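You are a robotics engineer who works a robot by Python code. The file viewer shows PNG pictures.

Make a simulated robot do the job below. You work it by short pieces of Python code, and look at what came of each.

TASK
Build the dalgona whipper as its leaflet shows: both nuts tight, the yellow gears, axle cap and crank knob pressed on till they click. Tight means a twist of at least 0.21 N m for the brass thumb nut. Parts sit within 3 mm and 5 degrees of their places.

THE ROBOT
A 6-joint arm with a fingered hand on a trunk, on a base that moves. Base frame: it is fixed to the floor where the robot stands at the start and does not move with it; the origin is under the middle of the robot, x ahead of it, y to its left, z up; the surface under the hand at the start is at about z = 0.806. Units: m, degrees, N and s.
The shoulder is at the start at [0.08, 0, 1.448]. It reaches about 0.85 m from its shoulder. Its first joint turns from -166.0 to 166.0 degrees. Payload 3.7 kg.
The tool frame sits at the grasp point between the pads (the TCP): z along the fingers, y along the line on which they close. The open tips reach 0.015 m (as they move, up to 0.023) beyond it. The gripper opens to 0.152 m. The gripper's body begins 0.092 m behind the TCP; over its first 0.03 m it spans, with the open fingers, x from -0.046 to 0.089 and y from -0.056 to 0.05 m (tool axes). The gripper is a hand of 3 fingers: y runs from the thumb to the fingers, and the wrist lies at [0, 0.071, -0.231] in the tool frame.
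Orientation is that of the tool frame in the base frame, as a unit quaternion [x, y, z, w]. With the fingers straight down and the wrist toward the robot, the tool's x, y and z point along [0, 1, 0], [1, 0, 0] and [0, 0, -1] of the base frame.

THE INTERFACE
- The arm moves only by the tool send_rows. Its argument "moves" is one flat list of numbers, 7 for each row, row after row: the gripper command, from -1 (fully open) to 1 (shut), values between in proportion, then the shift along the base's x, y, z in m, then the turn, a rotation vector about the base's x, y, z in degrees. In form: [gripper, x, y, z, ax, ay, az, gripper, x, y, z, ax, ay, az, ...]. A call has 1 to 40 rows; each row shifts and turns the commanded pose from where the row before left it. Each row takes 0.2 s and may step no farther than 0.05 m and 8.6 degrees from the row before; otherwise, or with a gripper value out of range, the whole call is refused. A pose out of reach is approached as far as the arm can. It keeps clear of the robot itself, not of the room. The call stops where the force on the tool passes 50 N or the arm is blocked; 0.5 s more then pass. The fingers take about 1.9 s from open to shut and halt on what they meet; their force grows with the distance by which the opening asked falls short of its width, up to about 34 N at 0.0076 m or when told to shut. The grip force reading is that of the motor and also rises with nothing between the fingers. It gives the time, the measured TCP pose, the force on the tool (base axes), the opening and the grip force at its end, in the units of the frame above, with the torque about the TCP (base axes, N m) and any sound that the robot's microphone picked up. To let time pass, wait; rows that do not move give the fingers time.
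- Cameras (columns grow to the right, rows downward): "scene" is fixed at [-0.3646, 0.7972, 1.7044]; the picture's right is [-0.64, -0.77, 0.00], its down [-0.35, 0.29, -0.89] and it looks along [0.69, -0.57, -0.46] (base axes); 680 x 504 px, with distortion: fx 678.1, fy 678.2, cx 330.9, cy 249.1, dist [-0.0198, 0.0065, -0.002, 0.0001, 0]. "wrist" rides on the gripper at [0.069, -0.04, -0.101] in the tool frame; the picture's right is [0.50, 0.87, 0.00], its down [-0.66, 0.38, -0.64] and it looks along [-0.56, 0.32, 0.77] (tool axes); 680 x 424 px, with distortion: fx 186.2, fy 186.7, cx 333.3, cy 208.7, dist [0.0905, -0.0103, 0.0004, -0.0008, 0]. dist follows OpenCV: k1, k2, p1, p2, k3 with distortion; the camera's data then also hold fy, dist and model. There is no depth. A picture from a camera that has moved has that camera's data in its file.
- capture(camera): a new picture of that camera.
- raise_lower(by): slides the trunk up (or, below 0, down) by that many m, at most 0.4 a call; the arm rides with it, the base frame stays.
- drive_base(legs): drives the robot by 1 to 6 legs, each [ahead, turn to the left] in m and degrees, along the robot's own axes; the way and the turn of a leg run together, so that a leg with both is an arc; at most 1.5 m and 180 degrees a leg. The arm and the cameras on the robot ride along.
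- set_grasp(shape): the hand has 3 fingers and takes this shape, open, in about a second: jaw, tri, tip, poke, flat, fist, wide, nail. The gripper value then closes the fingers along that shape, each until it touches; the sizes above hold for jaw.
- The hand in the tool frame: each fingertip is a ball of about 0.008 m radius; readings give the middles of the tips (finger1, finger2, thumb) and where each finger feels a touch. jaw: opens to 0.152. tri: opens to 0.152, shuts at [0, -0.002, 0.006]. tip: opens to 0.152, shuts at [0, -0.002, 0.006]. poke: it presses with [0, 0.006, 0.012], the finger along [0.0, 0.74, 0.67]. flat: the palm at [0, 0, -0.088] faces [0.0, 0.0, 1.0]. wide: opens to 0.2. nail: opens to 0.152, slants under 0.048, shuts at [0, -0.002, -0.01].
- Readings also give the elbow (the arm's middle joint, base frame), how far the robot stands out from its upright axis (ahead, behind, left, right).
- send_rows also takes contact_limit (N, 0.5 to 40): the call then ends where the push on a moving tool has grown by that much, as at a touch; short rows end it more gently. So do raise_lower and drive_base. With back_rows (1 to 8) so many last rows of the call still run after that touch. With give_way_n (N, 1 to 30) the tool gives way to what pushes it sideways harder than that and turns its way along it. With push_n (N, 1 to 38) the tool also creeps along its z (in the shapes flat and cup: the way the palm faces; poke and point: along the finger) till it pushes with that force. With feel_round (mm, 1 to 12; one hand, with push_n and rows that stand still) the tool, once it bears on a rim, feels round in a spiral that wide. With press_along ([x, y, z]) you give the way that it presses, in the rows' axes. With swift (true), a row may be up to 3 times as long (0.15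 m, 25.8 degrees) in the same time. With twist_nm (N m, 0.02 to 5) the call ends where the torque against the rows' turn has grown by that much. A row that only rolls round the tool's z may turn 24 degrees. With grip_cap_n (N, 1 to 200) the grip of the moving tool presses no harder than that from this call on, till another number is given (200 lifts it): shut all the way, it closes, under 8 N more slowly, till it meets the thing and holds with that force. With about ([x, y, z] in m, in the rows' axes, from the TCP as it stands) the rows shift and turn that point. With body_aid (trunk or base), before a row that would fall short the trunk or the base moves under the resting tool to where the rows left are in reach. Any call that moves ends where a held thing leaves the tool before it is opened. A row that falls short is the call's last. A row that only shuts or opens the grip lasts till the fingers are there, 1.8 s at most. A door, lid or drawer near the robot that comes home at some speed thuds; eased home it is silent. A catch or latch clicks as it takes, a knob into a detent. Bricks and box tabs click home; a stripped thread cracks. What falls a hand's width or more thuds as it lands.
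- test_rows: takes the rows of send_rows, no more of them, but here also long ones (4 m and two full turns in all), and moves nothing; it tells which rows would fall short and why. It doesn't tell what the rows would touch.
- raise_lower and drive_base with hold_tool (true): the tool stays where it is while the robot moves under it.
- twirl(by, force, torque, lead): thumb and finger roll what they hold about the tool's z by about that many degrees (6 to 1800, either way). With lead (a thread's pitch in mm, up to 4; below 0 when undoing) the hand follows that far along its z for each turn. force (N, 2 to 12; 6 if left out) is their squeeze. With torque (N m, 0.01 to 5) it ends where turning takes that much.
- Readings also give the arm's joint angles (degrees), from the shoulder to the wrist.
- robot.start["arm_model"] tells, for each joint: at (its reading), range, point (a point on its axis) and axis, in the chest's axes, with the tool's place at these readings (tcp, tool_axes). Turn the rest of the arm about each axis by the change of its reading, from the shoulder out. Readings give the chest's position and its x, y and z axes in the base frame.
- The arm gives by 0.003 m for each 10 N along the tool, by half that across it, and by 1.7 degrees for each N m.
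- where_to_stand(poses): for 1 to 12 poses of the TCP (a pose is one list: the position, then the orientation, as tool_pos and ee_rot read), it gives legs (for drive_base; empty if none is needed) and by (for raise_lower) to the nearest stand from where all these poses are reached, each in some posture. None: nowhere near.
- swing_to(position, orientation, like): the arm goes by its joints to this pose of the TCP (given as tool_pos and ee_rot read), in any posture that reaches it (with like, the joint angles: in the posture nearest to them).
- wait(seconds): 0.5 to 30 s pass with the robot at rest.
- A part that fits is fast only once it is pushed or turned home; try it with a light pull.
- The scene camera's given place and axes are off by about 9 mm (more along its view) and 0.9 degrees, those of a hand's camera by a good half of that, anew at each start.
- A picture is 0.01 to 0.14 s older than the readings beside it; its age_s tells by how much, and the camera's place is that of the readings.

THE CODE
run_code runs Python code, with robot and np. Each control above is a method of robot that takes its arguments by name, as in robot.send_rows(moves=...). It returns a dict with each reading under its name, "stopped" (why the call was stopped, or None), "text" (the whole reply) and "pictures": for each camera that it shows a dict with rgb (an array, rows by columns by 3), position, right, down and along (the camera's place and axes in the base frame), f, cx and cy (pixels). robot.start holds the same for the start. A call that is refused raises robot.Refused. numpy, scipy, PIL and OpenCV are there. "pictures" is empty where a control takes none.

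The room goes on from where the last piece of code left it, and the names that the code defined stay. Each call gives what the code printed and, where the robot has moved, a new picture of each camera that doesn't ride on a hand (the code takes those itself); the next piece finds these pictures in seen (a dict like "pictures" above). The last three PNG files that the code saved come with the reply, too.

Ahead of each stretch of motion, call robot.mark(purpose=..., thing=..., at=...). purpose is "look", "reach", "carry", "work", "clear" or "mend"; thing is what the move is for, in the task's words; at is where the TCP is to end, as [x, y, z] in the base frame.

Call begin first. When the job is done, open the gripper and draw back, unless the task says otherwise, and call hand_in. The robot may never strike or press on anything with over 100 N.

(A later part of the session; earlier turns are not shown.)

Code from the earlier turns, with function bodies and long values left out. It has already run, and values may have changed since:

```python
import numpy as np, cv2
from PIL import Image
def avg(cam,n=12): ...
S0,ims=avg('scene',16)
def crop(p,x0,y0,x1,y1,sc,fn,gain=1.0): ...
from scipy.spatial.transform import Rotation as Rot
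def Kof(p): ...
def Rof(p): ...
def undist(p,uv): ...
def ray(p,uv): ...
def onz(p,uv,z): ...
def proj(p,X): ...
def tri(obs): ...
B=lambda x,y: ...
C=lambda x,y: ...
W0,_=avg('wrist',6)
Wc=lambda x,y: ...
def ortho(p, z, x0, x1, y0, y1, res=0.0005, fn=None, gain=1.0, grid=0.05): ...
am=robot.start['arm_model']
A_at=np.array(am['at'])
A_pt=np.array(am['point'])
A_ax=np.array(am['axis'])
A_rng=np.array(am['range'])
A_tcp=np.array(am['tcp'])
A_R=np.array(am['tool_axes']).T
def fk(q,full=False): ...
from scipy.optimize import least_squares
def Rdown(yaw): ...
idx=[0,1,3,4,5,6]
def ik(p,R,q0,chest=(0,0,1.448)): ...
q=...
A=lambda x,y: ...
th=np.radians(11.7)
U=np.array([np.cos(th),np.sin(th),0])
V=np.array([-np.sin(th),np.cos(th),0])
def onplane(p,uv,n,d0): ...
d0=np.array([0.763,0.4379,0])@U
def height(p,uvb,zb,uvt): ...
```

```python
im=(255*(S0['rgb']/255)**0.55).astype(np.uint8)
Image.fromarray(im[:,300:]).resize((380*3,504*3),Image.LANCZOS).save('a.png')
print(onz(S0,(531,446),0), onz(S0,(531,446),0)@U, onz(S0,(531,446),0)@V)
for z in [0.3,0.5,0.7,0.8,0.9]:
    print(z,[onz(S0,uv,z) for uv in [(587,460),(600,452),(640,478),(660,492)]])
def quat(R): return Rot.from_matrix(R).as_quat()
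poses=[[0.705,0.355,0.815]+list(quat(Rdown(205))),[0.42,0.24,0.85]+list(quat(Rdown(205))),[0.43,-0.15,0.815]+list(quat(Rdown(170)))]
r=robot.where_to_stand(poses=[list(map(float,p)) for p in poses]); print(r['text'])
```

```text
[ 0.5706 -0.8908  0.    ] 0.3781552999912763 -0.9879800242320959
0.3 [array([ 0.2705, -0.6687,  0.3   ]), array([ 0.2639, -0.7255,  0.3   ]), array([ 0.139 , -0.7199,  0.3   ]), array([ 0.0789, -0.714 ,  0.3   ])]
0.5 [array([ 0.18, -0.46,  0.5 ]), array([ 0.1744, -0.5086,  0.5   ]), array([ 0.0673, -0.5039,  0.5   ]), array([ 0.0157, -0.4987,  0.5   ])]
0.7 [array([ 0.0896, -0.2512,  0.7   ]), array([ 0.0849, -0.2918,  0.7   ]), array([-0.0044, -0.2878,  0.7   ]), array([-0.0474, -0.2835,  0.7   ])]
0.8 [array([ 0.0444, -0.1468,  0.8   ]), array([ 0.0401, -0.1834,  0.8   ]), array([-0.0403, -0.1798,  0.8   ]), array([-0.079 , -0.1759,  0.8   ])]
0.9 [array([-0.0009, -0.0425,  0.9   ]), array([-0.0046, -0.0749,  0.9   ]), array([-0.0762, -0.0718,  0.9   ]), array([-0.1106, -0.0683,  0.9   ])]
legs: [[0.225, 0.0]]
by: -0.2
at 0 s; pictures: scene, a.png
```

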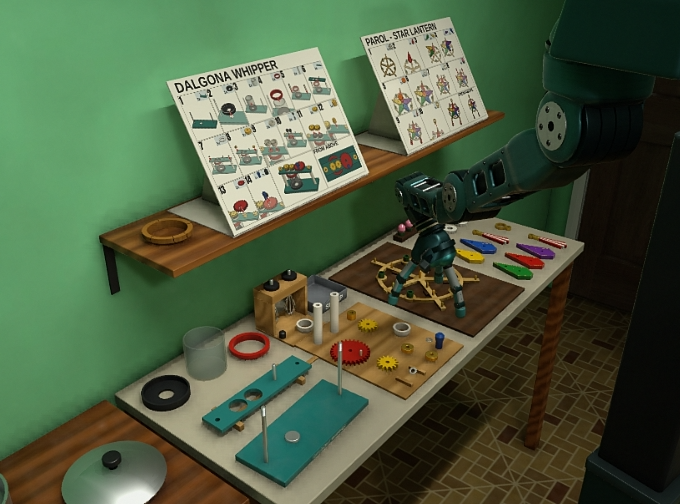

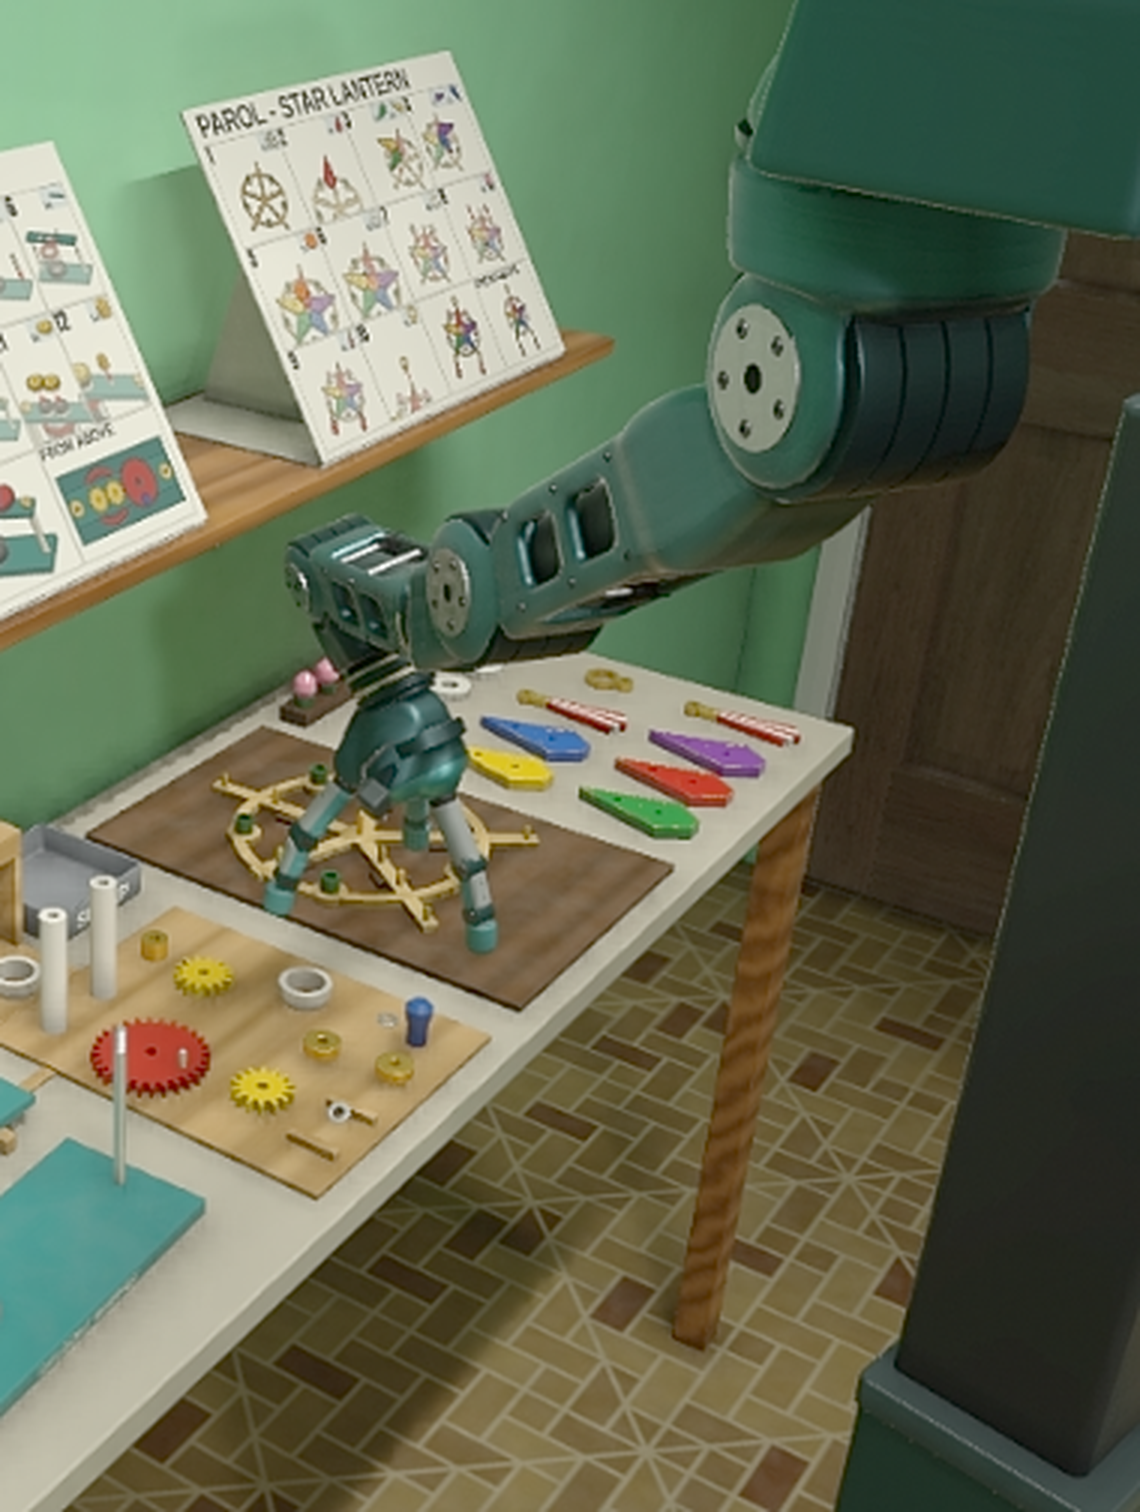

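```python
im=(255*(W0['rgb']/255)**0.6).astype(np.uint8)
Image.fromarray(im[:150,100:340]).resize((240*5,150*5),Image.LANCZOS).save('a.png')
for z in [0,0.1,0.2,0.3]:
    print(z,onz(W0,(232,4),z),onz(W0,(221,0),z))
print(onz(W0,(247,0),0.802),onz(W0,(247,0),0.802)@U,onz(W0,(235,330),0.802),onz(W0,(235,330),0.802)@U,onz(W0,(235,330),0.802)@V)
print(onz(S0,(584,242),0.802),onz(S0,(584,242),0.802)@U,onz(S0,(584,242),0.802)@V)
print(onz(S0,(116,395),0.802)@V,onz(S0,(275,503),0.802)@V)
```

```text
0 [ 0.0958 -0.2355  0.    ] [ 0.0622 -0.2463  0.    ]
0.1 [ 0.1307 -0.2255  0.1   ] [ 0.1004 -0.2352  0.1   ]
0.2 [ 0.1655 -0.2155  0.2   ] [ 0.1385 -0.2242  0.2   ]
0.3 [ 0.2004 -0.2055  0.3   ] [ 0.1767 -0.2131  0.3   ]
[ 0.3846 -0.1474  0.802 ] 0.3467505123111706 [ 0.5259 -0.8545  0.802 ] 0.3417377096108627 -0.9433758879978439
[ 0.5419 -0.9302  0.802 ] 0.34197877572083785 -1.0207638711364209
0.27406338565651744 0.2758596969583817
at 0 s; pictures: a.png
```

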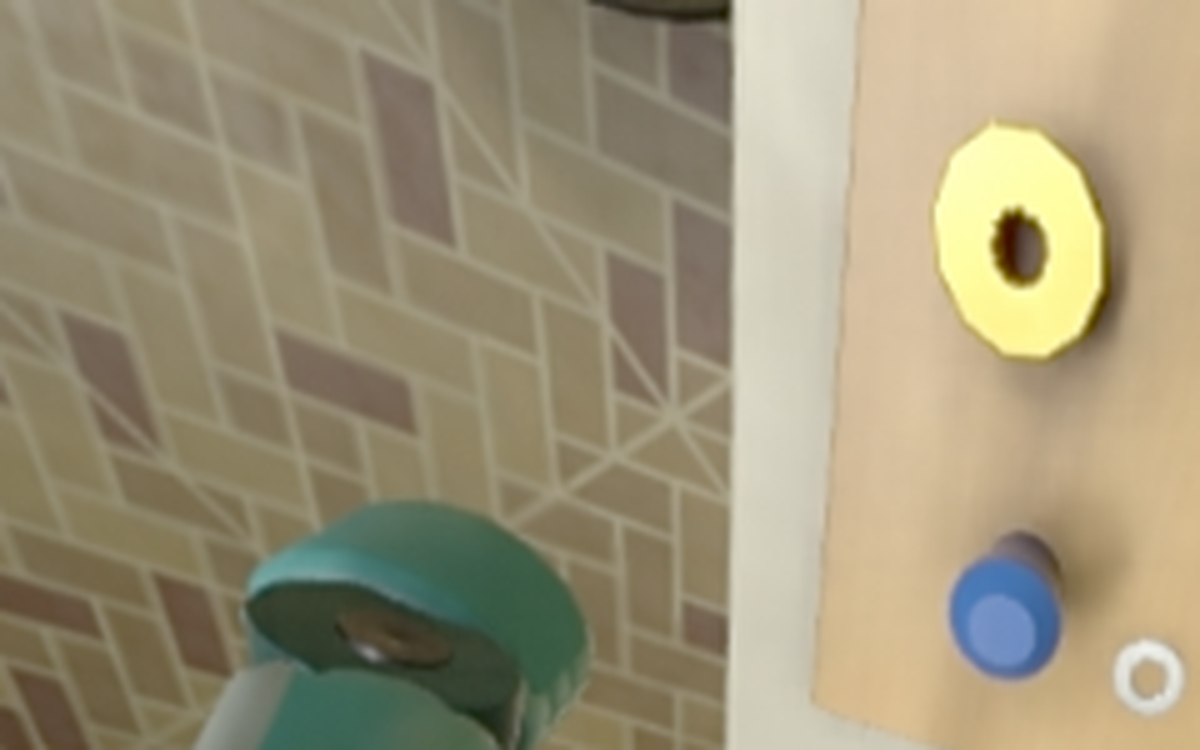

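```python
UV=lambda X:np.array([np.asarray(X)@U,np.asarray(X)@V,np.asarray(X)[...,2]]).T
XY=lambda u,v,z:U*u+V*v+np.array([0,0,z])
a=onz(S0,(570,295),0);b=onz(S0,(630,311.7),0);print(UV(a),UV(b))
for uv in [(550,213),(552,195),(545,224)]: print(UV(onplane(S0,uv,V,a@V)))
# whisk heights at u=0.755
for n,uv in [('stubtop1',B(185,138)),('stubbot1',B(186,172)),('disc1 L',B(130,182)),('disc1 R',B(242,182)),('stubtop2',B(310,72)),('stubbot2',B(310,103)),('cagebot2',B(320,380)),('cageL',B(283,310)),('cageR',B(352,320))]:
    print(n,UV(onplane(S0,uv,U,0.755)))
crop(S0,245,262,325,345,14,'a.png',1.4)
crop(S0,395,165,490,325,8,'b.png',1.8)
```

```text
[ 0.6624 -2.0766  0.    ] [ 0.3846 -2.1042  0.    ]
[ 0.8249 -2.0766  0.391 ]
[ 0.8292 -2.0766  0.4818]
[ 0.8404 -2.0766  0.3291]
stubtop1 [ 0.755  -0.1122  0.933 ]
stubbot1 [ 0.755  -0.112   0.9202]
disc1 L [ 0.755  -0.086   0.9283]
disc1 R [ 0.755  -0.1383  0.9045]
stubtop2 [ 0.755  -0.1734  0.9312]
stubbot2 [ 0.755  -0.1729  0.9195]
cagebot2 [ 0.755  -0.1733  0.8087]
cageL [ 0.755  -0.1559  0.8458]
cageR [ 0.755  -0.1907  0.8248]
at 0 s; pictures: a.png, b.png
```

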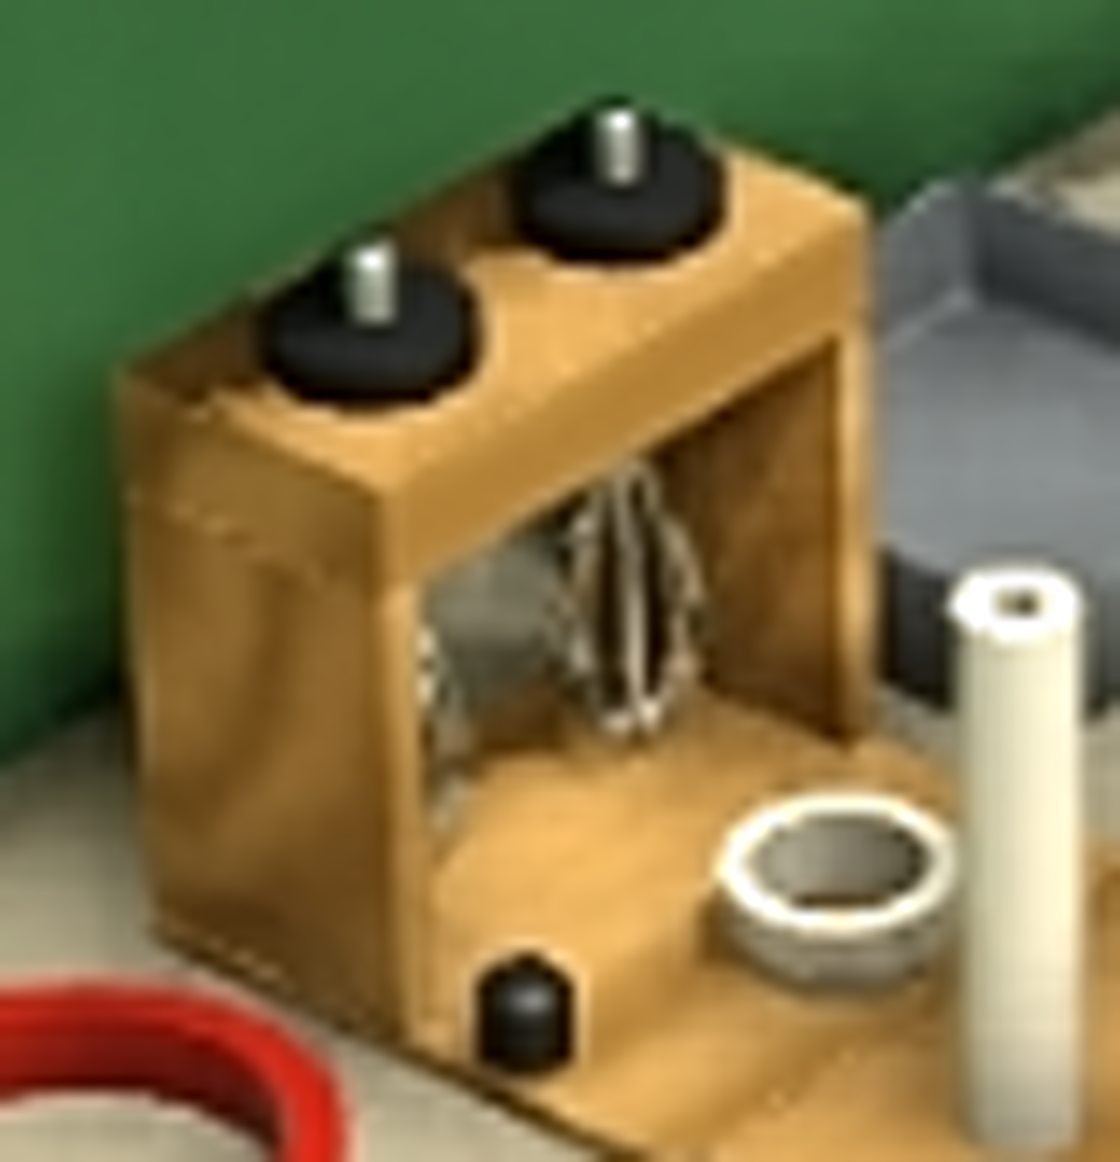

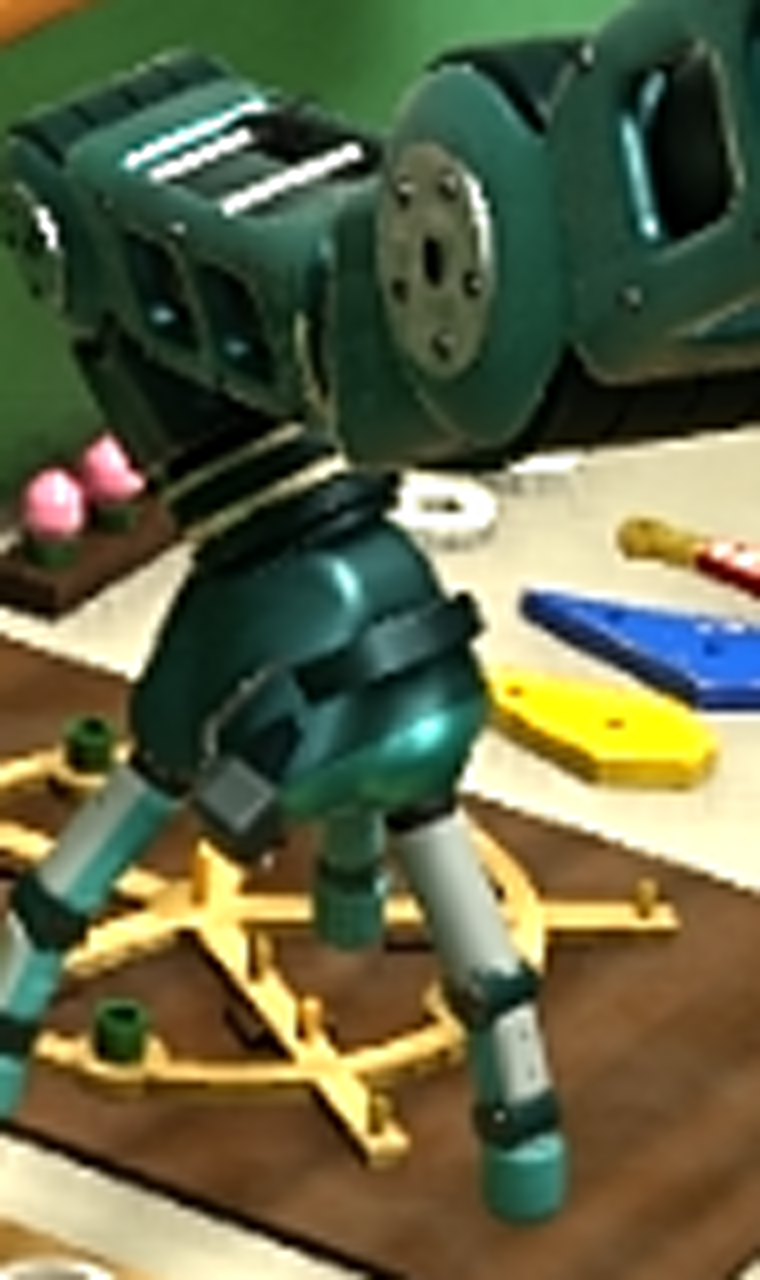

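```python
import pickle
from scipy.spatial.transform import Slerp
ST={'p':np.array(robot.start['tool_pos']),'R':Rot.from_quat(robot.start['ee_rot']).as_matrix(),'q':np.array(robot.start['joint angles']),'chest':np.array(robot.start['chest position']),'g':-1.0,'last':robot.start}
def upd(r,show=True):
    ST['p']=np.array(r['tool_pos']);ST['R']=Rot.from_quat(r['ee_rot']).as_matrix();ST['q']=np.array(r['joint angles']);ST['chest']=np.array(r['chest position']);ST['last']=r
    if show:
        y,t=yawtilt(ST['R'])
        print('t',r['t'],'p',ST['p'],'yaw %.2f tilt %.2f'%(y,t),'F',r['contact_force'],'T',r['ft_torque'],'w',r['grip_width'],'gf',r['grip_force'],'q',r['joint angles'],'STOP:',r['stopped'])
        known=['t','tool_pos','ee_rot','contact_force','ft_torque','grip_width','grip_force','shape','fingertips','joint angles','elbow','trunk travel left (down, up)','robot x, y, heading','stands out','chest position','chest axes']
        for l in r['text'].split('\n'):
            if l.split(':')[0] not in known: print('   >',l)
    return r
def yawtilt(R):
    z=R[:,2]; tilt=np.degrees(np.arccos(np.clip(-z[2],-1,1)))
    ax=np.cross(z,[0,0,-1.]); n=np.linalg.norm(ax)
    R0=(Rot.from_rotvec(ax/n*np.radians(tilt)).as_matrix()@R) if n>1e-9 else R
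    return np.degrees(np.arctan2(R0[1,1],R0[0,1]))%360,tilt
def Rt(yaw,tilt=0,az=None):
    # hand leans by tilt so that its wrist goes toward azimuth az
    if az is None: az=yaw
    a=np.radians(az); ax=np.array([-np.sin(a),np.cos(a),0])
    return Rot.from_rotvec(ax*np.radians(tilt)).as_matrix()@Rdown(yaw)
def gval(w): return float(np.clip(1-2*w/0.152,-1,1))
def path(wps,step=0.03,astep=7.5,p0=None,R0=None,g0=None,smooth=True):
    """wps: list of (p,R,g[,step]); returns list of poses (p,R,g)"""
    p=ST['p'].copy() if p0 is None else np.array(p0,float); R=ST['R'].copy() if R0 is None else R0; g=ST['g'] if g0 is None else g0
    out=[(p,R,g)]
    for w in wps:
        p1=p if w[0] is None else np.array(w[0],float); R1=R if w[1] is None else w[1]; g1=g if w[2] is None else w[2]
        st=w[3] if len(w)>3 else step
        rv=Rot.from_matrix(R1@R.T).as_rotvec()
        n=max(1,int(np.ceil(max(np.linalg.norm(p1-p)/st,np.degrees(np.linalg.norm(rv))/astep)-1e-6)))
        for i in range(1,n+1):
            s=i/n; out.append((p+(p1-p)*s,Rot.from_rotvec(rv*s).as_matrix()@R,g+(g1-g)*s))
        p,R,g=p1,R1,g1
    return out
def rows(P):
    m=[]
    for a,b in zip(P[:-1],P[1:]):
        m+=[float(b[2])]+[float(x) for x in b[0]-a[0]]+[float(x) for x in np.degrees(Rot.from_matrix(b[1]@a[1].T).as_rotvec())]
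    return m
SHELF_U,SHELF_Z=0.622,1.14
def armpts(q,chest):
    p,R,pts=fk(q,True); p=p+chest; pts=pts+chest
    ax=np.cross(pts[5]-pts[4],pts[6]-pts[5]); ax/=np.linalg.norm(ax)
    L=[(p+R@np.array([0,0,-0.125]),0.052),(p+R@np.array([0,0.012,-0.158]),0.04),(pts[6],0.04),(pts[5]+ax*0.02,0.04),(pts[5]-ax*0.02,0.04),(p+R@np.array([0.069,-0.04,-0.108]),0.024)]
    for s in np.linspace(0,1,5): L.append((pts[4]*s+pts[5]*(1-s),0.047))
    L.append((pts[3],0.06))
    return L
def shelfclear(q,chest):
    best=9
    for c,r in armpts(q,chest):
        u,v,z=UV(c)
        d=np.linalg.norm([max(SHELF_U-u,0),max(v-0.25,0),max(SHELF_Z-z,0)])-r
        best=min(best,d,0.83-u-r)
    return best
def sim(P,q=None,chest=None,every=1,pr=True):
    q=ST['q'].copy() if q is None else q; chest=ST['chest'] if chest is None else np.array(chest)
    worst=9
    for i,(p,R,g) in enumerate(P):
        q,e=ik(p,R,q,chest)
        marg=np.min(np.minimum(q-A_rng[:,0],A_rng[:,1]-q)[idx]); sc=shelfclear(q,chest); worst=min(worst,sc)
        el=fk(q,True)[2][3]+chest
        if pr and (i%every==0 or i==len(P)-1 or marg<1 or e>0.05): print(i,p.round(3),q.round(0)[idx],'err %.2f marg %.0f shelf %.3f'%(e,marg,sc),'elbow',UV(el).round(2))
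    if pr: print('least shelf room %.3f'%worst)
    return q
P=path([([0.47,-0.13,0.935],Rt(50),-0.8),([0.45,-0.03,0.99],Rt(105),-0.8),([0.40,0.17,1.08],Rt(150),-0.8)],step=0.04)
q1=sim(P,every=2)
for ch in [(0.15,0,1.25),(0.15,0,1.3)]:
    print(ch)
    for n,p,R in [('holder',[0.705,0.355,0.815],Rt(150)),('holder',[0.705,0.355,0.815],Rt(160)),('boss',[0.42,0.245,0.83],Rt(160)),('bosshi',[0.42,0.245,0.93],Rt(160)),('glass',[0.726,0.247,0.86],Rt(160)),('glass',[0.726,0.247,0.86],Rt(160,15,190)),('ring',[0.73,0.14,0.815],Rt(160))]:
        print(n,end=' ');sim([(np.array(p),R,0)],q1,ch)
```

```text
0 [ 0.49  -0.203  0.922] [  23.   46.   33.  -16. -116.  -25.] err 0.00 marg -1 shelf 0.064 elbow [ 0.3  -0.17  1.24]
1 [ 0.487 -0.193  0.924] [  21.   42.   42.  -20. -119.  -32.] err 0.00 marg -4 shelf 0.064 elbow [ 0.29 -0.15  1.22]
2 [ 0.484 -0.182  0.926] [  19.   38.   49.  -24. -120.  -40.] err 0.00 marg -5 shelf 0.065 elbow [ 0.28 -0.14  1.2 ]
3 [ 0.481 -0.172  0.928] [  17.   35.   55.  -28. -121.  -47.] err 0.00 marg -6 shelf 0.067 elbow [ 0.28 -0.13  1.19]
4 [ 0.479 -0.161  0.929] [  15.   33.   61.  -31. -120.  -54.] err 0.00 marg -5 shelf 0.070 elbow [ 0.27 -0.11  1.18]
5 [ 0.476 -0.151  0.931] [  14.   30.   66.  -34. -120.  -60.] err 0.00 marg -5 shelf 0.074 elbow [ 0.26 -0.1   1.17]
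6 [ 0.473 -0.14   0.933] [  12.   28.   70.  -37. -118.  -66.] err 0.00 marg -3 shelf 0.079 elbow [ 0.25 -0.09  1.16]
7 [ 0.47  -0.13   0.935] [  10.   25.   75.  -39. -117.  -73.] err 0.00 marg -2 shelf 0.085 elbow [ 0.24 -0.08  1.15]
8 [ 0.467 -0.118  0.942] [   8.   23.   80.  -40. -116.  -79.] err 0.00 marg -1 shelf 0.090 elbow [ 0.24 -0.07  1.15]
9 [ 0.465 -0.105  0.949] [   6.   21.   84.  -42. -115.  -85.] err 0.00 marg -0 shelf 0.097 elbow [ 0.23 -0.06  1.14]
10 [ 0.462 -0.092  0.956] [   4.   19.   89.  -43. -114.  -90.] err 0.00 marg 1 shelf 0.103 elbow [ 0.22 -0.06  1.14]
12 [ 0.458 -0.068  0.969] [  -0.   16.   97.  -43. -111. -101.] err 0.00 marg 4 shelf 0.119 elbow [ 0.21 -0.04  1.13]
14 [ 0.452 -0.042  0.983] [  -4.   14.  104.  -43. -108. -111.] err 0.00 marg 7 shelf 0.135 elbow [ 0.19 -0.03  1.12]
16 [0.442 0.003 1.005] [ -12.   12.  112.  -42. -109. -120.] err 0.00 marg 6 shelf 0.137 elbow [ 0.18 -0.02  1.12]
18 [0.425 0.07  1.035] [ -23.   12.  119.  -42. -112. -128.] err 0.00 marg 3 shelf 0.140 elbow [0.18 0.   1.12]
20 [0.408 0.137 1.065] [ -34.   15.  122.  -42. -115. -135.] err 0.00 marg 0 shelf 0.142 elbow [0.19 0.03 1.13]
21 [0.4  0.17 1.08] [ -39.   17.  123.  -42. -116. -138.] err 0.00 marg -1 shelf 0.144 elbow [0.2  0.04 1.13]
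least shelf room 0.064
(0.15, 0, 1.25)
holder 0 [0.705 0.355 0.815] [-43.  60.  25. -40. -75. -99.] err 0.00 marg 23 shelf 0.016 elbow [0.49 0.12 1.11]
least shelf room 0.016
holder 0 [0.705 0.355 0.815] [ -43.   53.   38.  -37.  -74. -112.] err 0.00 marg 36 shelf 0.016 elbow [0.48 0.11 1.07]
least shelf room 0.016
boss 0 [0.42  0.245 0.83 ] [ -65.    7.  124.  -46. -118. -122.] err 0.00 marg -3 shelf 0.186 elbow [0.27 0.01 0.92]
least shelf room 0.186
bosshi 0 [0.42  0.245 0.93 ] [ -65.   20.  134.  -59. -132. -144.] err 0.00 marg -17 shelf 0.130 elbow [0.31 0.07 0.94]
least shelf room 0.130
glass 0 [0.726 0.247 0.86 ] [ -32.   42.   71.  -31.  -87. -133.] err 0.00 marg 28 shelf 0.000 elbow [0.46 0.04 1.02]
least shelf room 0.000
glass 0 [0.726 0.247 0.86 ] [ -35.   31.   86.  -38.  -79. -128.] err 0.00 marg 36 shelf 0.022 elbow [0.42 0.04 0.98]
least shelf room 0.022
ring 0 [0.73  0.14  0.815] [ -21.   32.   81.  -25.  -81. -142.] err 0.00 marg 30 shelf 0.035 elbow [ 0.43 -0.01  0.98]
least shelf room 0.035
(0.15, 0, 1.3)
holder 0 [0.705 0.355 0.815] [-43.  60.  13. -42. -64. -91.] err 1.10 marg 11 shelf 0.016 elbow [0.49 0.12 1.16]
least shelf room 0.016
holder 0 [0.705 0.355 0.815] [-43.  59.  13. -42. -59. -99.] err 0.38 marg 11 shelf 0.017 elbow [0.49 0.11 1.16]
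least shelf room 0.017
boss 0 [0.42  0.245 0.83 ] [ -65.    3.  117.  -43. -110. -113.] err 0.00 marg 5 shelf 0.184 elbow [ 0.26 -0.01  0.96]
least shelf room 0.184
bosshi 0 [0.42  0.245 0.93 ] [ -65.   13.  130.  -52. -125. -132.] err 0.00 marg -10 shelf 0.130 elbow [0.29 0.04 0.97]
least shelf room 0.130
glass 0 [0.726 0.247 0.86 ] [ -32.   40.   64.  -31.  -79. -129.] err 0.00 marg 36 shelf -0.001 elbow [0.46 0.04 1.06]
least shelf room -0.001
glass 0 [0.726 0.247 0.86 ] [ -35.   29.   79.  -39.  -71. -122.] err 0.00 marg 44 shelf 0.021 elbow [0.4  0.03 1.02]
least shelf room 0.021
ring 0 [0.73  0.14  0.815] [ -21.   30.   73.  -26.  -72. -138.] err 0.00 marg 34 shelf 0.035 elbow [ 0.42 -0.02  1.02]
least shelf room 0.035
at 0 s; pictures: none, as the robot has not moved
```

```python
sh=A_pt[1]
L1=np.linalg.norm(A_pt[3]-sh); L2=np.linalg.norm(A_pt[5]-A_pt[3]); print(L1,L2)
wr_t=A_R.T@(A_pt[5]-A_tcp); print(wr_t)
def seed(p,R,chest):
    w=p+R@wr_t-np.array(chest)-sh
    az=np.degrees(np.arctan2(w[1],w[0])); y,_=yawtilt(R)
    yr=(y-az)%360
    return np.array([-az,20,0,95,-35*np.sin(np.radians(yr)),-90,-yr*0.9 if yr<180 else (360-yr)*0.9])
def feas(p,R,chest):
    q,e=ik(np.array(p,float),R,seed(np.array(p,float),R,chest),np.array(chest))
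    m=np.min(np.minimum(q-A_rng[:,0],A_rng[:,1]-q)[idx])
    return (m if e<0.02 else -99),q
for h in [-0.66,-0.6,-0.54,-0.48,-0.42,-0.36]:
    print('h',h)
    for d in [0.2,0.25,0.3,0.35,0.4,0.45,0.5,0.55,0.6]:
        ok=[y for y in range(0,181,10) if feas([0.08+d,0,1.448+h],Rt(y),(0,0,1.448))[0]>1]
        print('  d',d,(min(ok),max(ok)) if ok else None,end=';')
    print()
```

```text
0.34311028839135677 0.2641228691348025
[ 0.0001  0.0707 -0.2306]
h -0.66
  d 0.2 (40, 170);  d 0.25 (30, 170);  d 0.3 (0, 170);  d 0.35 (0, 170);  d 0.4 (70, 170);  d 0.45 (120, 170);  d 0.5 None;  d 0.55 None;  d 0.6 None;
h -0.6
  d 0.2 (70, 170);  d 0.25 (70, 170);  d 0.3 (70, 170);  d 0.35 (60, 170);  d 0.4 (0, 170);  d 0.45 (70, 170);  d 0.5 (110, 170);  d 0.55 (170, 170);  d 0.6 None;
h -0.54
  d 0.2 (90, 170);  d 0.25 (90, 170);  d 0.3 (90, 170);  d 0.35 (80, 170);  d 0.4 (70, 170);  d 0.45 (0, 170);  d 0.5 (80, 170);  d 0.55 (120, 170);  d 0.6 None;
h -0.48
  d 0.2 (110, 170);  d 0.25 (110, 170);  d 0.3 (100, 170);  d 0.35 (100, 170);  d 0.4 (90, 170);  d 0.45 (80, 170);  d 0.5 (50, 170);  d 0.55 (100, 170);  d 0.6 (140, 170);
h -0.42
  d 0.2 None;  d 0.25 (130, 170);  d 0.3 (120, 170);  d 0.35 (110, 170);  d 0.4 (110, 170);  d 0.45 (100, 170);  d 0.5 (80, 170);  d 0.55 (80, 170);  d 0.6 (120, 170);
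h -0.36
  d 0.2 None;  d 0.25 None;  d 0.3 (150, 160);  d 0.35 (140, 160);  d 0.4 (130, 160);  d 0.45 (110, 160);  d 0.5 (100, 160);  d 0.55 (80, 170);  d 0.6 (100, 170);
at 0 s; pictures: none, as the robot has not moved
```

```python
WP=[([0.522,-0.145,0.925],Rt(55),-1),([0.47,-0.02,0.99],Rt(115),-0.9),([0.34,0.22,1.02],Rt(166),-0.6)]
P=path(WP,step=0.04)
q1=sim(P,every=3)
print(robot.test_rows(moves=rows(P))['text'])
```

```text
0 [ 0.49  -0.203  0.922] [  23.   46.   33.  -16. -116.  -25.] err 0.00 marg -1 shelf 0.064 elbow [ 0.3  -0.17  1.24]
1 [ 0.494 -0.196  0.922] [  21.   45.   35.  -20. -116.  -31.] err 0.00 marg -1 shelf 0.059 elbow [ 0.3  -0.16  1.23]
2 [ 0.498 -0.189  0.923] [  19.   44.   38.  -23. -115.  -37.] err 0.00 marg 0 shelf 0.054 elbow [ 0.3  -0.15  1.23]
3 [ 0.502 -0.181  0.923] [  18.   42.   41.  -26. -114.  -42.] err 0.00 marg 1 shelf 0.050 elbow [ 0.3  -0.14  1.22]
6 [ 0.514 -0.16   0.924] [  13.   38.   49.  -34. -110.  -59.] err 0.00 marg 5 shelf 0.043 elbow [ 0.3  -0.12  1.2 ]
9 [ 0.516 -0.129  0.933] [   8.   32.   63.  -39. -106.  -78.] err 0.00 marg 9 shelf 0.052 elbow [ 0.27 -0.09  1.18]
12 [ 0.496 -0.082  0.958] [   2.   22.   85.  -42. -105.  -99.] err 0.00 marg 10 shelf 0.086 elbow [ 0.24 -0.05  1.15]
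15 [ 0.476 -0.036  0.982] [  -5.   16.  100.  -40. -102. -116.] err 0.00 marg 13 shelf 0.114 elbow [ 0.2  -0.03  1.13]
18 [0.433 0.049 0.999] [ -19.    9.  114.  -38. -103. -127.] err 0.00 marg 12 shelf 0.137 elbow [ 0.16 -0.01  1.12]
21 [0.377 0.151 1.011] [ -38.    6.  121.  -38. -105. -131.] err 0.00 marg 10 shelf 0.170 elbow [0.14 0.01 1.11]
23 [0.34 0.22 1.02] [ -51.    7.  121.  -37. -106. -133.] err 0.00 marg 9 shelf 0.192 elbow [0.14 0.03 1.11]
least shelf room 0.042
every row is in reach
fingertips at the last pose, as now bent (base frame): [[0.282, 0.16, 1.015], [0.318, 0.302, 1.015], [0.422, 0.2, 1.015]]
at 0 s; pictures: scene
```

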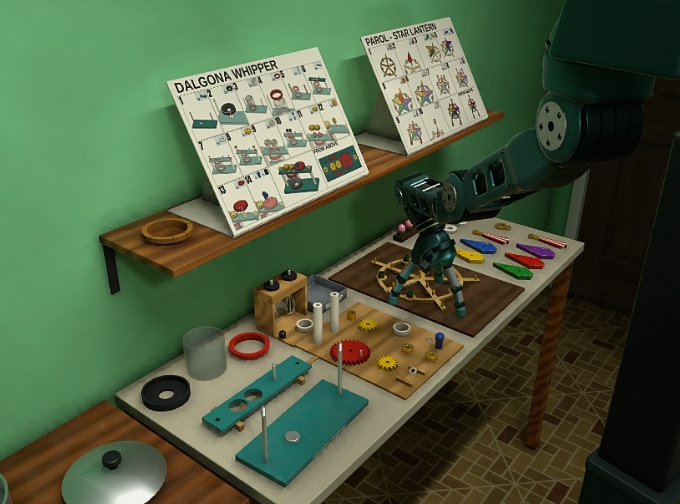

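```python
VIEWS={}
def snap(name,n=4,scene=False):
    p,_=avg('wrist',n); p['tool_p']=ST['p'].copy(); p['tool_R']=ST['R'].copy(); p['tips']=np.array(ST['last']['fingertips']); p['q']=ST['q'].copy()
    VIEWS[name]=p
    if scene: VIEWS['S'+name]=avg('scene',8)[0]
    return p
def show(p,fn,sc=2,gain=1.0,box=None,gamma=1.0):
    im=p['rgb'].astype(np.float32)
    if box is not None: im=im[box[1]:box[3],box[0]:box[2]]
    im=255*np.clip(im*gain/255,0,1)**gamma
    im=cv2.resize(im,None,fx=sc,fy=sc,interpolation=cv2.INTER_CUBIC)
    Image.fromarray(np.clip(im,0,255).astype(np.uint8)).save(fn)
def go(wps,step=0.04,astep=7.5,**kw):
    P=path(wps,step,astep)
    r=robot.send_rows(moves=rows(P),**kw); ST['g']=P[-1][2]; ST['cmd']=P[-1]
    return upd(r)
W0['tool_p']=ST['p'].copy();W0['tool_R']=ST['R'].copy();W0['tips']=np.array(robot.start['fingertips']);VIEWS['w0']=W0;VIEWS['S0']=S0
robot.mark(purpose='reach',thing='black glass holder',at=[0.705,0.355,0.85])
for i,w in enumerate(WP):
    r=go([w])
    if r['stopped']: break
    show(snap('w%d'%(i+1),scene=True),'abc'[i]+'.png')
    print(r['fingertips'],r['chest position'])
```

```text
t 2.0 p [ 0.5244 -0.1441  0.9256] yaw 54.98 tilt 0.16 F [-0.3, 0.1, -0.6] T [0.01, 0.01, 0.0] w 0.1519 gf 0.1 q [10.1, 36.4, 0.0, 53.1, -37.2, -105.3, -70.3] STOP: None
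   > joints allow a turn about the tool's z of: [50.0, -100.0]
[[0.0724, 0.0416, 0.0065], [-0.0722, 0.0422, 0.0068], [-0.0003, -0.0848, 0.0066]] [0.0001, -0.0001, 1.4479]
t 4.4 p [ 0.4688 -0.0193  0.9895] yaw 115.18 tilt 0.36 F [0.3, 0.3, 0.1] T [-0.01, -0.02, 0.03] w 0.1433 gf 0.0 q [-7.1, 13.7, 0.0, 105.0, -38.5, -100.9, -121.6] STOP: None
   > joints allow a turn about the tool's z of: [20.0, -50.0]
[[0.0688, 0.0405, 0.0068], [-0.0687, 0.0399, 0.0074], [-0.0008, -0.0803, 0.0064]] [0.0002, -0.0006, 1.4479]
t 6.3 p [0.3382 0.2186 1.0211] yaw 165.62 tilt 0.51 F [-0.3, 0.6, -1.2] T [0.0, 0.0, -0.03] w 0.121 gf 0.0 q [-51.6, 7.5, 0.0, 121.5, -37.9, -106.5, -132.6] STOP: None
   > joints allow a turn about the tool's z of: [10.0, -40.0]
[[0.0594, 0.0335, 0.0071], [-0.0596, 0.0337, 0.0066], [0.0004, -0.0688, 0.0054]] [0.0004, -0.0007, 1.4479]
at 6 s; pictures: scene, a.png, b.png, c.png
```

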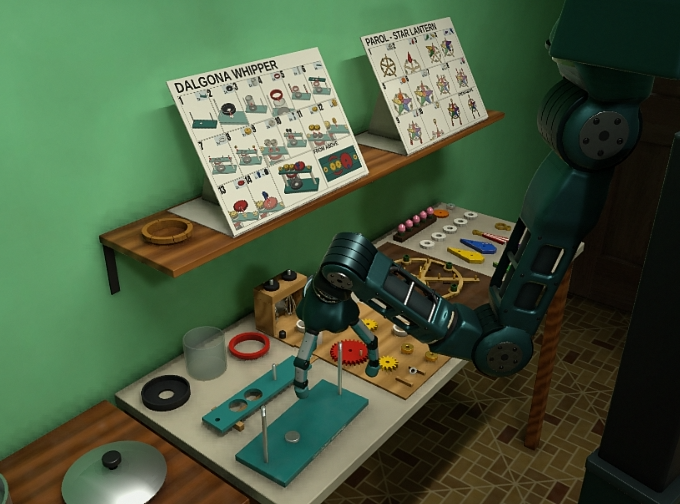

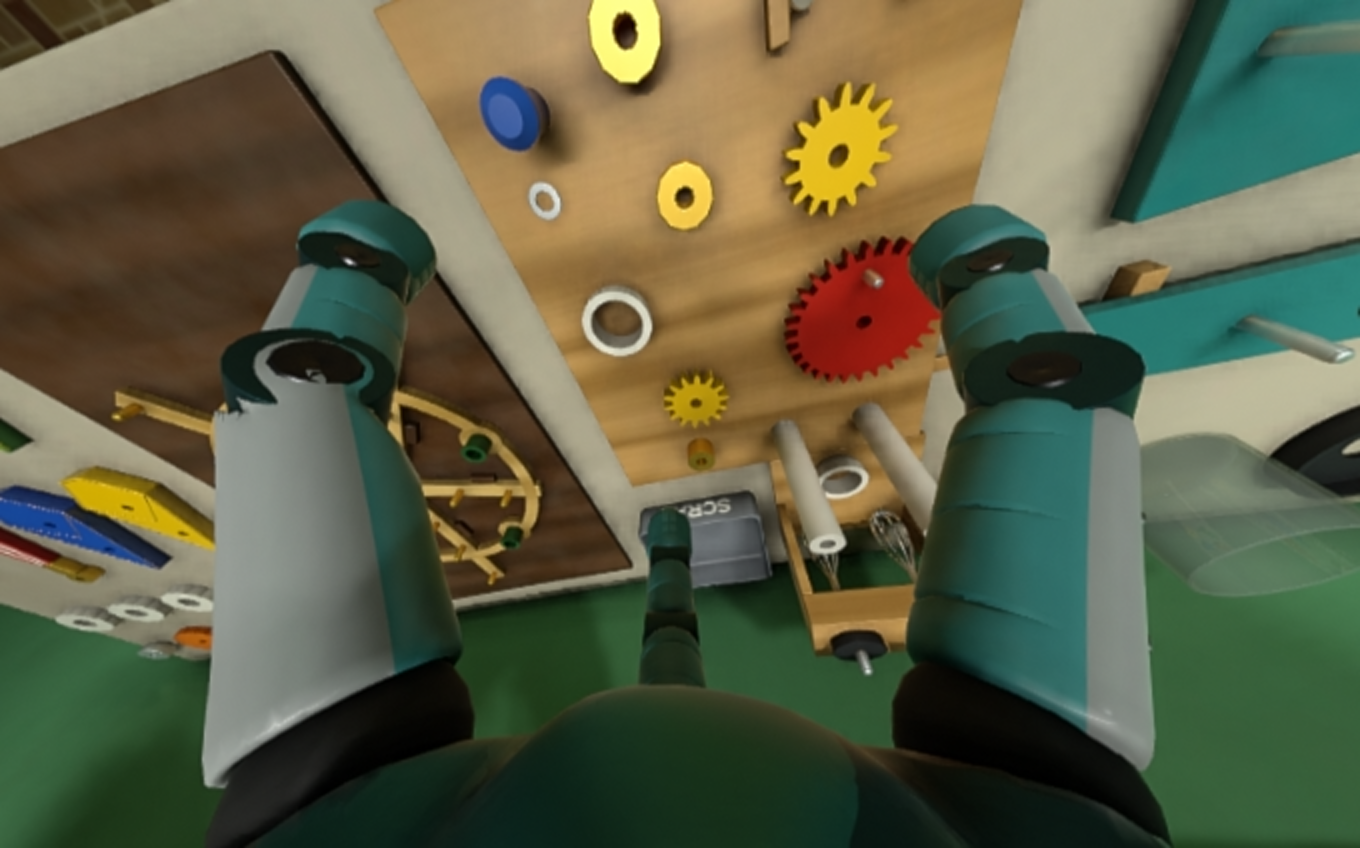

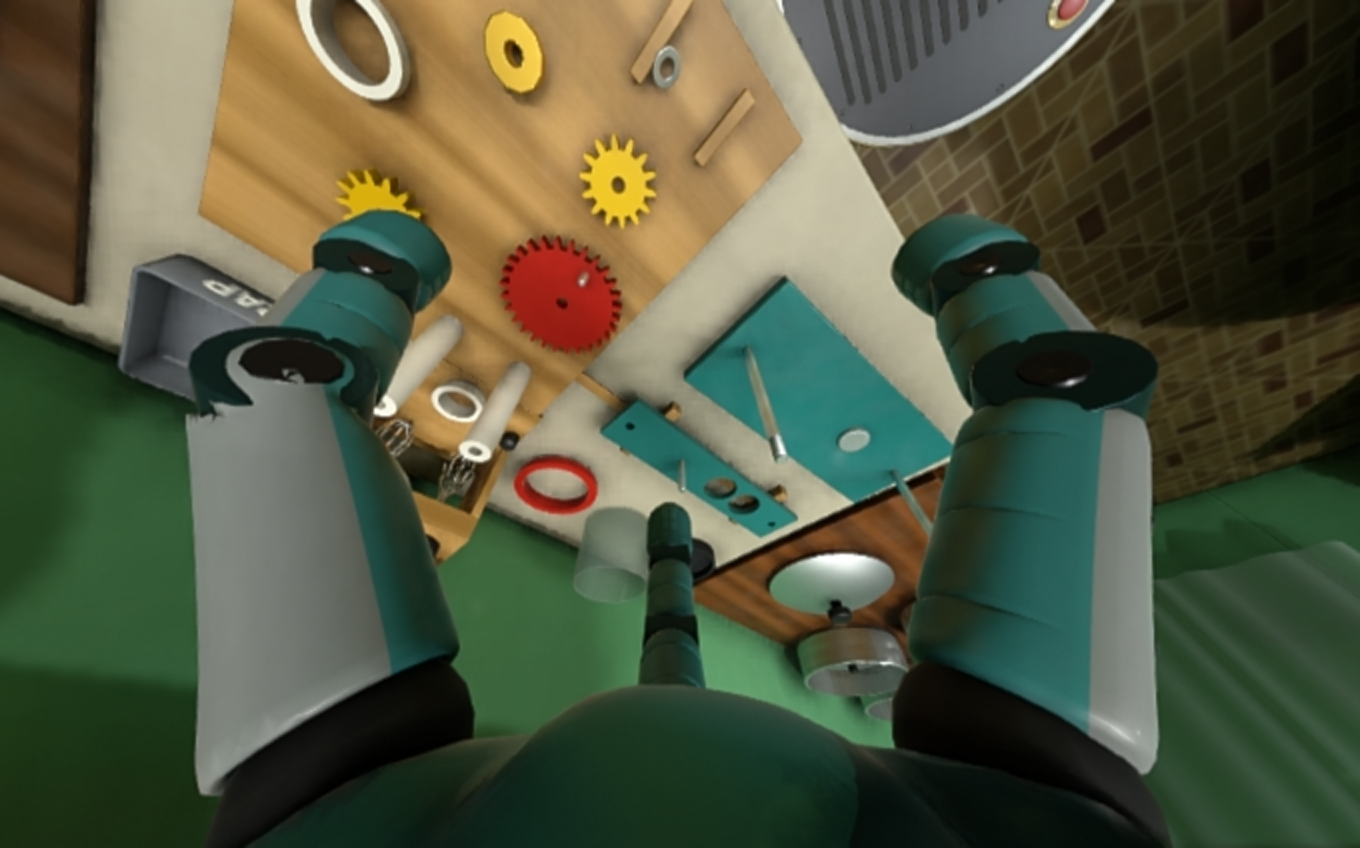

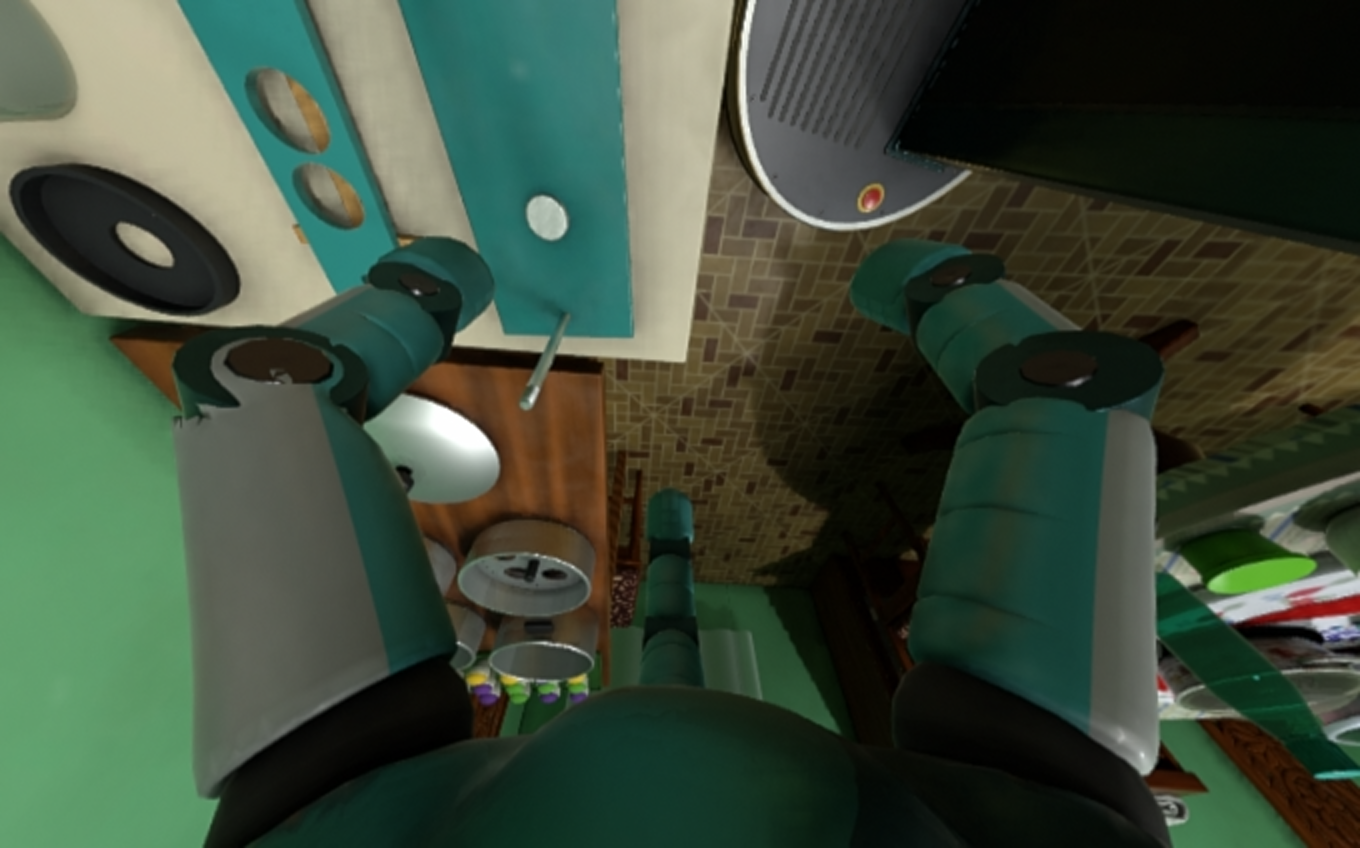

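```python
CAL={'w':np.zeros(6),'s':np.zeros(6)}
def cam(name,cal=None,dv=None):
    p=VIEWS[name] if isinstance(name,str) else name; cal=CAL if cal is None else cal
    c=cal['w'] if p['f']<300 else cal['s']
    R=Rof(p); q=dict(p)
    pos=np.array(p['position'])+R@c[:3]; R2=R@Rot.from_rotvec(c[3:6]).as_matrix()
    if dv is not None: pos=pos+dv[:3]; R2=Rot.from_rotvec(dv[3:]).as_matrix()@R2
    q['position']=pos; q['right'],q['down'],q['along']=R2.T
    return q
PTS={
'nut1':{'w0':Wc(607,97),'w1':Wc(625,32),'S0':B(1305,660)},
'nut2':{'w0':Wc(743,129),'w1':Wc(685,196),'w2':Wc(514,53),'S0':B(1137,606)},
'wash1':{'w0':Wc(659,270),'w1':Wc(545,201),'S0':B(1288,559)},
'bush2':{'w0':Wc(782,290),'w1':Wc(617,321),'S0':B(1098,470)},
'knob':{'w0':Wc(600,250),'w1':Wc(506,112),'S0':B(1364,518)},
'matFR':{'w0':Wc(526,281),'w1':Wc(375,11),'S0':B(1530,598)},
'matBR':{'w0':Wc(940,410),'w1':Wc(632,486),'w2':Wc(199,213),'S0':B(797,295)},
'matFL':{'w2':Wc(802,140),'S0':B(1125,972)},
'yg1':{'w1':Wc(838,155),'w2':Wc(618,184),'S0':B(997,713)},
'yg2':{'w1':Wc(696,402),'S0':B(860,448)},
'rg':{'w1':Wc(864,322),'w2':Wc(562,303),'S0':B(737,632)},
'boss':{'w2':Wc(854,440),'w3':Wc(547,217),'S0':C(974,724)},
'brR':{'w2':Wc(630,426),'S0':C(1002,289)},
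'brL':{'w2':Wc(771,524),'S0':C(525,627)},
'brA':{'w2':Wc(721,487),'w3':Wc(288,110),'S0':C(740,478)},
'brB':{'w2':Wc(744,503),'w3':Wc(328,195),'S0':C(649,543)},
'sp2':{'w1':Wc(827,544),'S0':B(625,239)},
'sp1':{'w2':Wc(476,451),'S0':B(508,315)},
'bush1':{'w1':Wc(842,479),'w2':Wc(457,401),'S0':B(420,447)},
'baseFL':{'w3':Wc(633,337),'S0':C(930,1012)},
'baseFR':{'w2':Wc(786,279),'S0':C(1432,510)},
'rodL':{'w3':Wc(527,403),'S0':C(800,549)},
'rodR':{'w2':Wc(781,458),'S0':C(1261,164)},
'wh2':{'w1':Wc(868,671),'S0':B(310,72)},
'brown':{'w0':Wc(521,349),'w1':Wc(276,51)},
}
def ba_pts():
    names=list(PTS)
    X0=np.array([tri([(cam(v),uv) for v,uv in PTS[n].items()])[0] for n in names])
    def f(x):
        cal={'w':x[:6],'s':x[6:12]};X=x[12:].reshape(-1,3);r=[]
        cs={v:cam(v,cal) for v in set(v for n in names for v in PTS[n])}
        for n,P in zip(names,X):
            for v,uv in PTS[n].items(): r+=list((proj(cs[v],P)-uv)/0.4)
        return np.r_[r,x[:3]/0.005,x[3:6]/0.009,x[6:9]/0.01,x[9:12]/0.016]
    s=least_squares(f,np.r_[CAL['w'],CAL['s'],X0.ravel()],loss='soft_l1',x_scale=0.001)
    CAL['w']=s.x[:6];CAL['s']=s.x[6:12]
    sd=np.sqrt(np.diag(np.linalg.inv(s.jac.T@s.jac)))
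    print(CAL,sd[:12])
    out={}
    for n,P in zip(names,s.x[12:].reshape(-1,3)):
        out[n]=P;print(n,P,UV(P),[round(float(np.linalg.norm(proj(cam(v),P)-uv)),2) for v,uv in PTS[n].items()])
    return out
X=ba_pts()
b,_=tri([(cam('w2'),Wc(1068,8)),(cam('w3'),Wc(871,198))]);print('button',b,_)
for uv in [(738,10),(736,80),(750,150),(790,205),(850,230),(910,215),(968,175)]: print(onz(cam('w3'),Wc(*uv),b[2]-0.02))
for uv in [(845,132),(900,145),(980,118),(1050,65),(1110,5),(785,15)]: print(onz(cam('w2'),Wc(*uv),b[2]-0.02))
```

```text
{'w': array([-0.0032,  0.0024, -0.0005, -0.0122,  0.0133, -0.0057]), 's': array([0.0018, 0.0082, 0.0129, 0.0068, 0.0029, 0.0061])} [0.0006 0.0033 0.0039 0.0034 0.0032 0.0023 0.0056 0.0068 0.0048 0.0038 0.0038 0.0034]
nut1 [ 0.4341 -0.1523  0.8203] [ 0.3942 -0.2371  0.8203] [1.26, 0.55, 0.23]
nut2 [ 0.4861 -0.1322  0.8223] [ 0.4492 -0.228   0.8223] [0.37, 0.65, 0.21, 0.25]
wash1 [ 0.4865 -0.2023  0.8085] [ 0.4354 -0.2968  0.8085] [0.77, 0.38, 0.17]
bush2 [ 0.5448 -0.1734  0.8259] [ 0.4983 -0.2803  0.8259] [0.21, 0.4, 0.18]
knob [ 0.4526 -0.1979  0.8438] [ 0.4031 -0.2855  0.8438] [0.28, 0.26, 0.15]
matFR [ 0.4242 -0.2486  0.805 ] [ 0.365  -0.3295  0.805 ] [0.44, 0.3, 0.5]
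matBR [ 0.7088 -0.1877  0.8118] [ 0.6561 -0.3275  0.8118] [0.54, 1.06, 0.05, 0.05]
matFL [ 0.3755 -0.016   0.8059] [ 0.3645 -0.0918  0.8059] [0.13, 0.4]
yg1 [ 0.478  -0.0626  0.8185] [ 0.4553 -0.1583  0.8185] [0.31, 0.51, 0.2]
yg2 [ 0.6126 -0.1288  0.8202] [ 0.5738 -0.2504  0.8202] [0.09, 0.15]
rg [ 0.5603 -0.0284  0.82  ] [ 0.5429 -0.1414  0.82  ] [0.27, 0.32, 0.2]
boss [0.4217 0.2353 0.824 ] [0.4606 0.1449 0.824 ] [0.34, 0.19, 0.06]
brR [0.5917 0.0948 0.8254] [ 0.5986 -0.0271  0.8254] [0.04, 0.04]
brL [0.546  0.3192 0.827 ] [0.5994 0.2019 0.827 ] [0.27, 0.19]
brA [0.5634 0.2257 0.8257] [0.5974 0.1068 0.8257] [0.31, 0.13, 0.36]
brB [0.5558 0.2662 0.8255] [0.5983 0.148  0.8255] [0.08, 0.04, 0.12]
sp2 [ 0.6524 -0.0601  0.9095] [ 0.6267 -0.1912  0.9095] [0.05, 0.11]
sp1 [ 0.6411 -0.0026  0.9085] [ 0.6273 -0.1326  0.9085] [0.02, 0.04]
bush1 [ 0.7004 -0.0126  0.8249] [ 0.6833 -0.1543  0.8249] [1.23, 1.23, 0.49]
baseFL [0.3426 0.3119 0.817 ] [0.3987 0.236  0.817 ] [0.48, 0.46]
baseFR [0.4137 0.0517 0.8149] [ 0.4156 -0.0333  0.8149] [0.0, 0.01]
rodL [0.4028 0.3059 0.9423] [0.4565 0.2178 0.9423] [0.09, 0.14]
rodR [0.4623 0.0848 0.9425] [ 0.4699 -0.0107  0.9425] [0.1, 0.17]
wh2 [ 0.7684 -0.0211  0.9368] [ 0.7481 -0.1764  0.9368] [0.09, 0.19]
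brown [ 0.4346 -0.284   0.8187] [ 0.368  -0.3662  0.8187] [0.62, 0.27]
button [-0.0735  0.1955  0.2661] [0.0029 0.0029]
[0.2701 0.0431 0.2461]
[0.2423 0.112  0.2461]
[0.1794 0.1887 0.2461]
[0.0627 0.2471 0.2461]
[-0.0821  0.2557  0.2461]
[-0.1822  0.2022  0.2461]
[-0.2386  0.1205  0.2461]
[0.2099 0.1534 0.2461]
[0.1374 0.2281 0.2461]
[0.0252 0.2684 0.2461]
[-0.0636  0.2594  0.2461]
[-0.1285  0.2344  0.2461]
[ 0.247  -0.0327  0.2461]
at 6 s; pictures: none, as the robot has not moved
```

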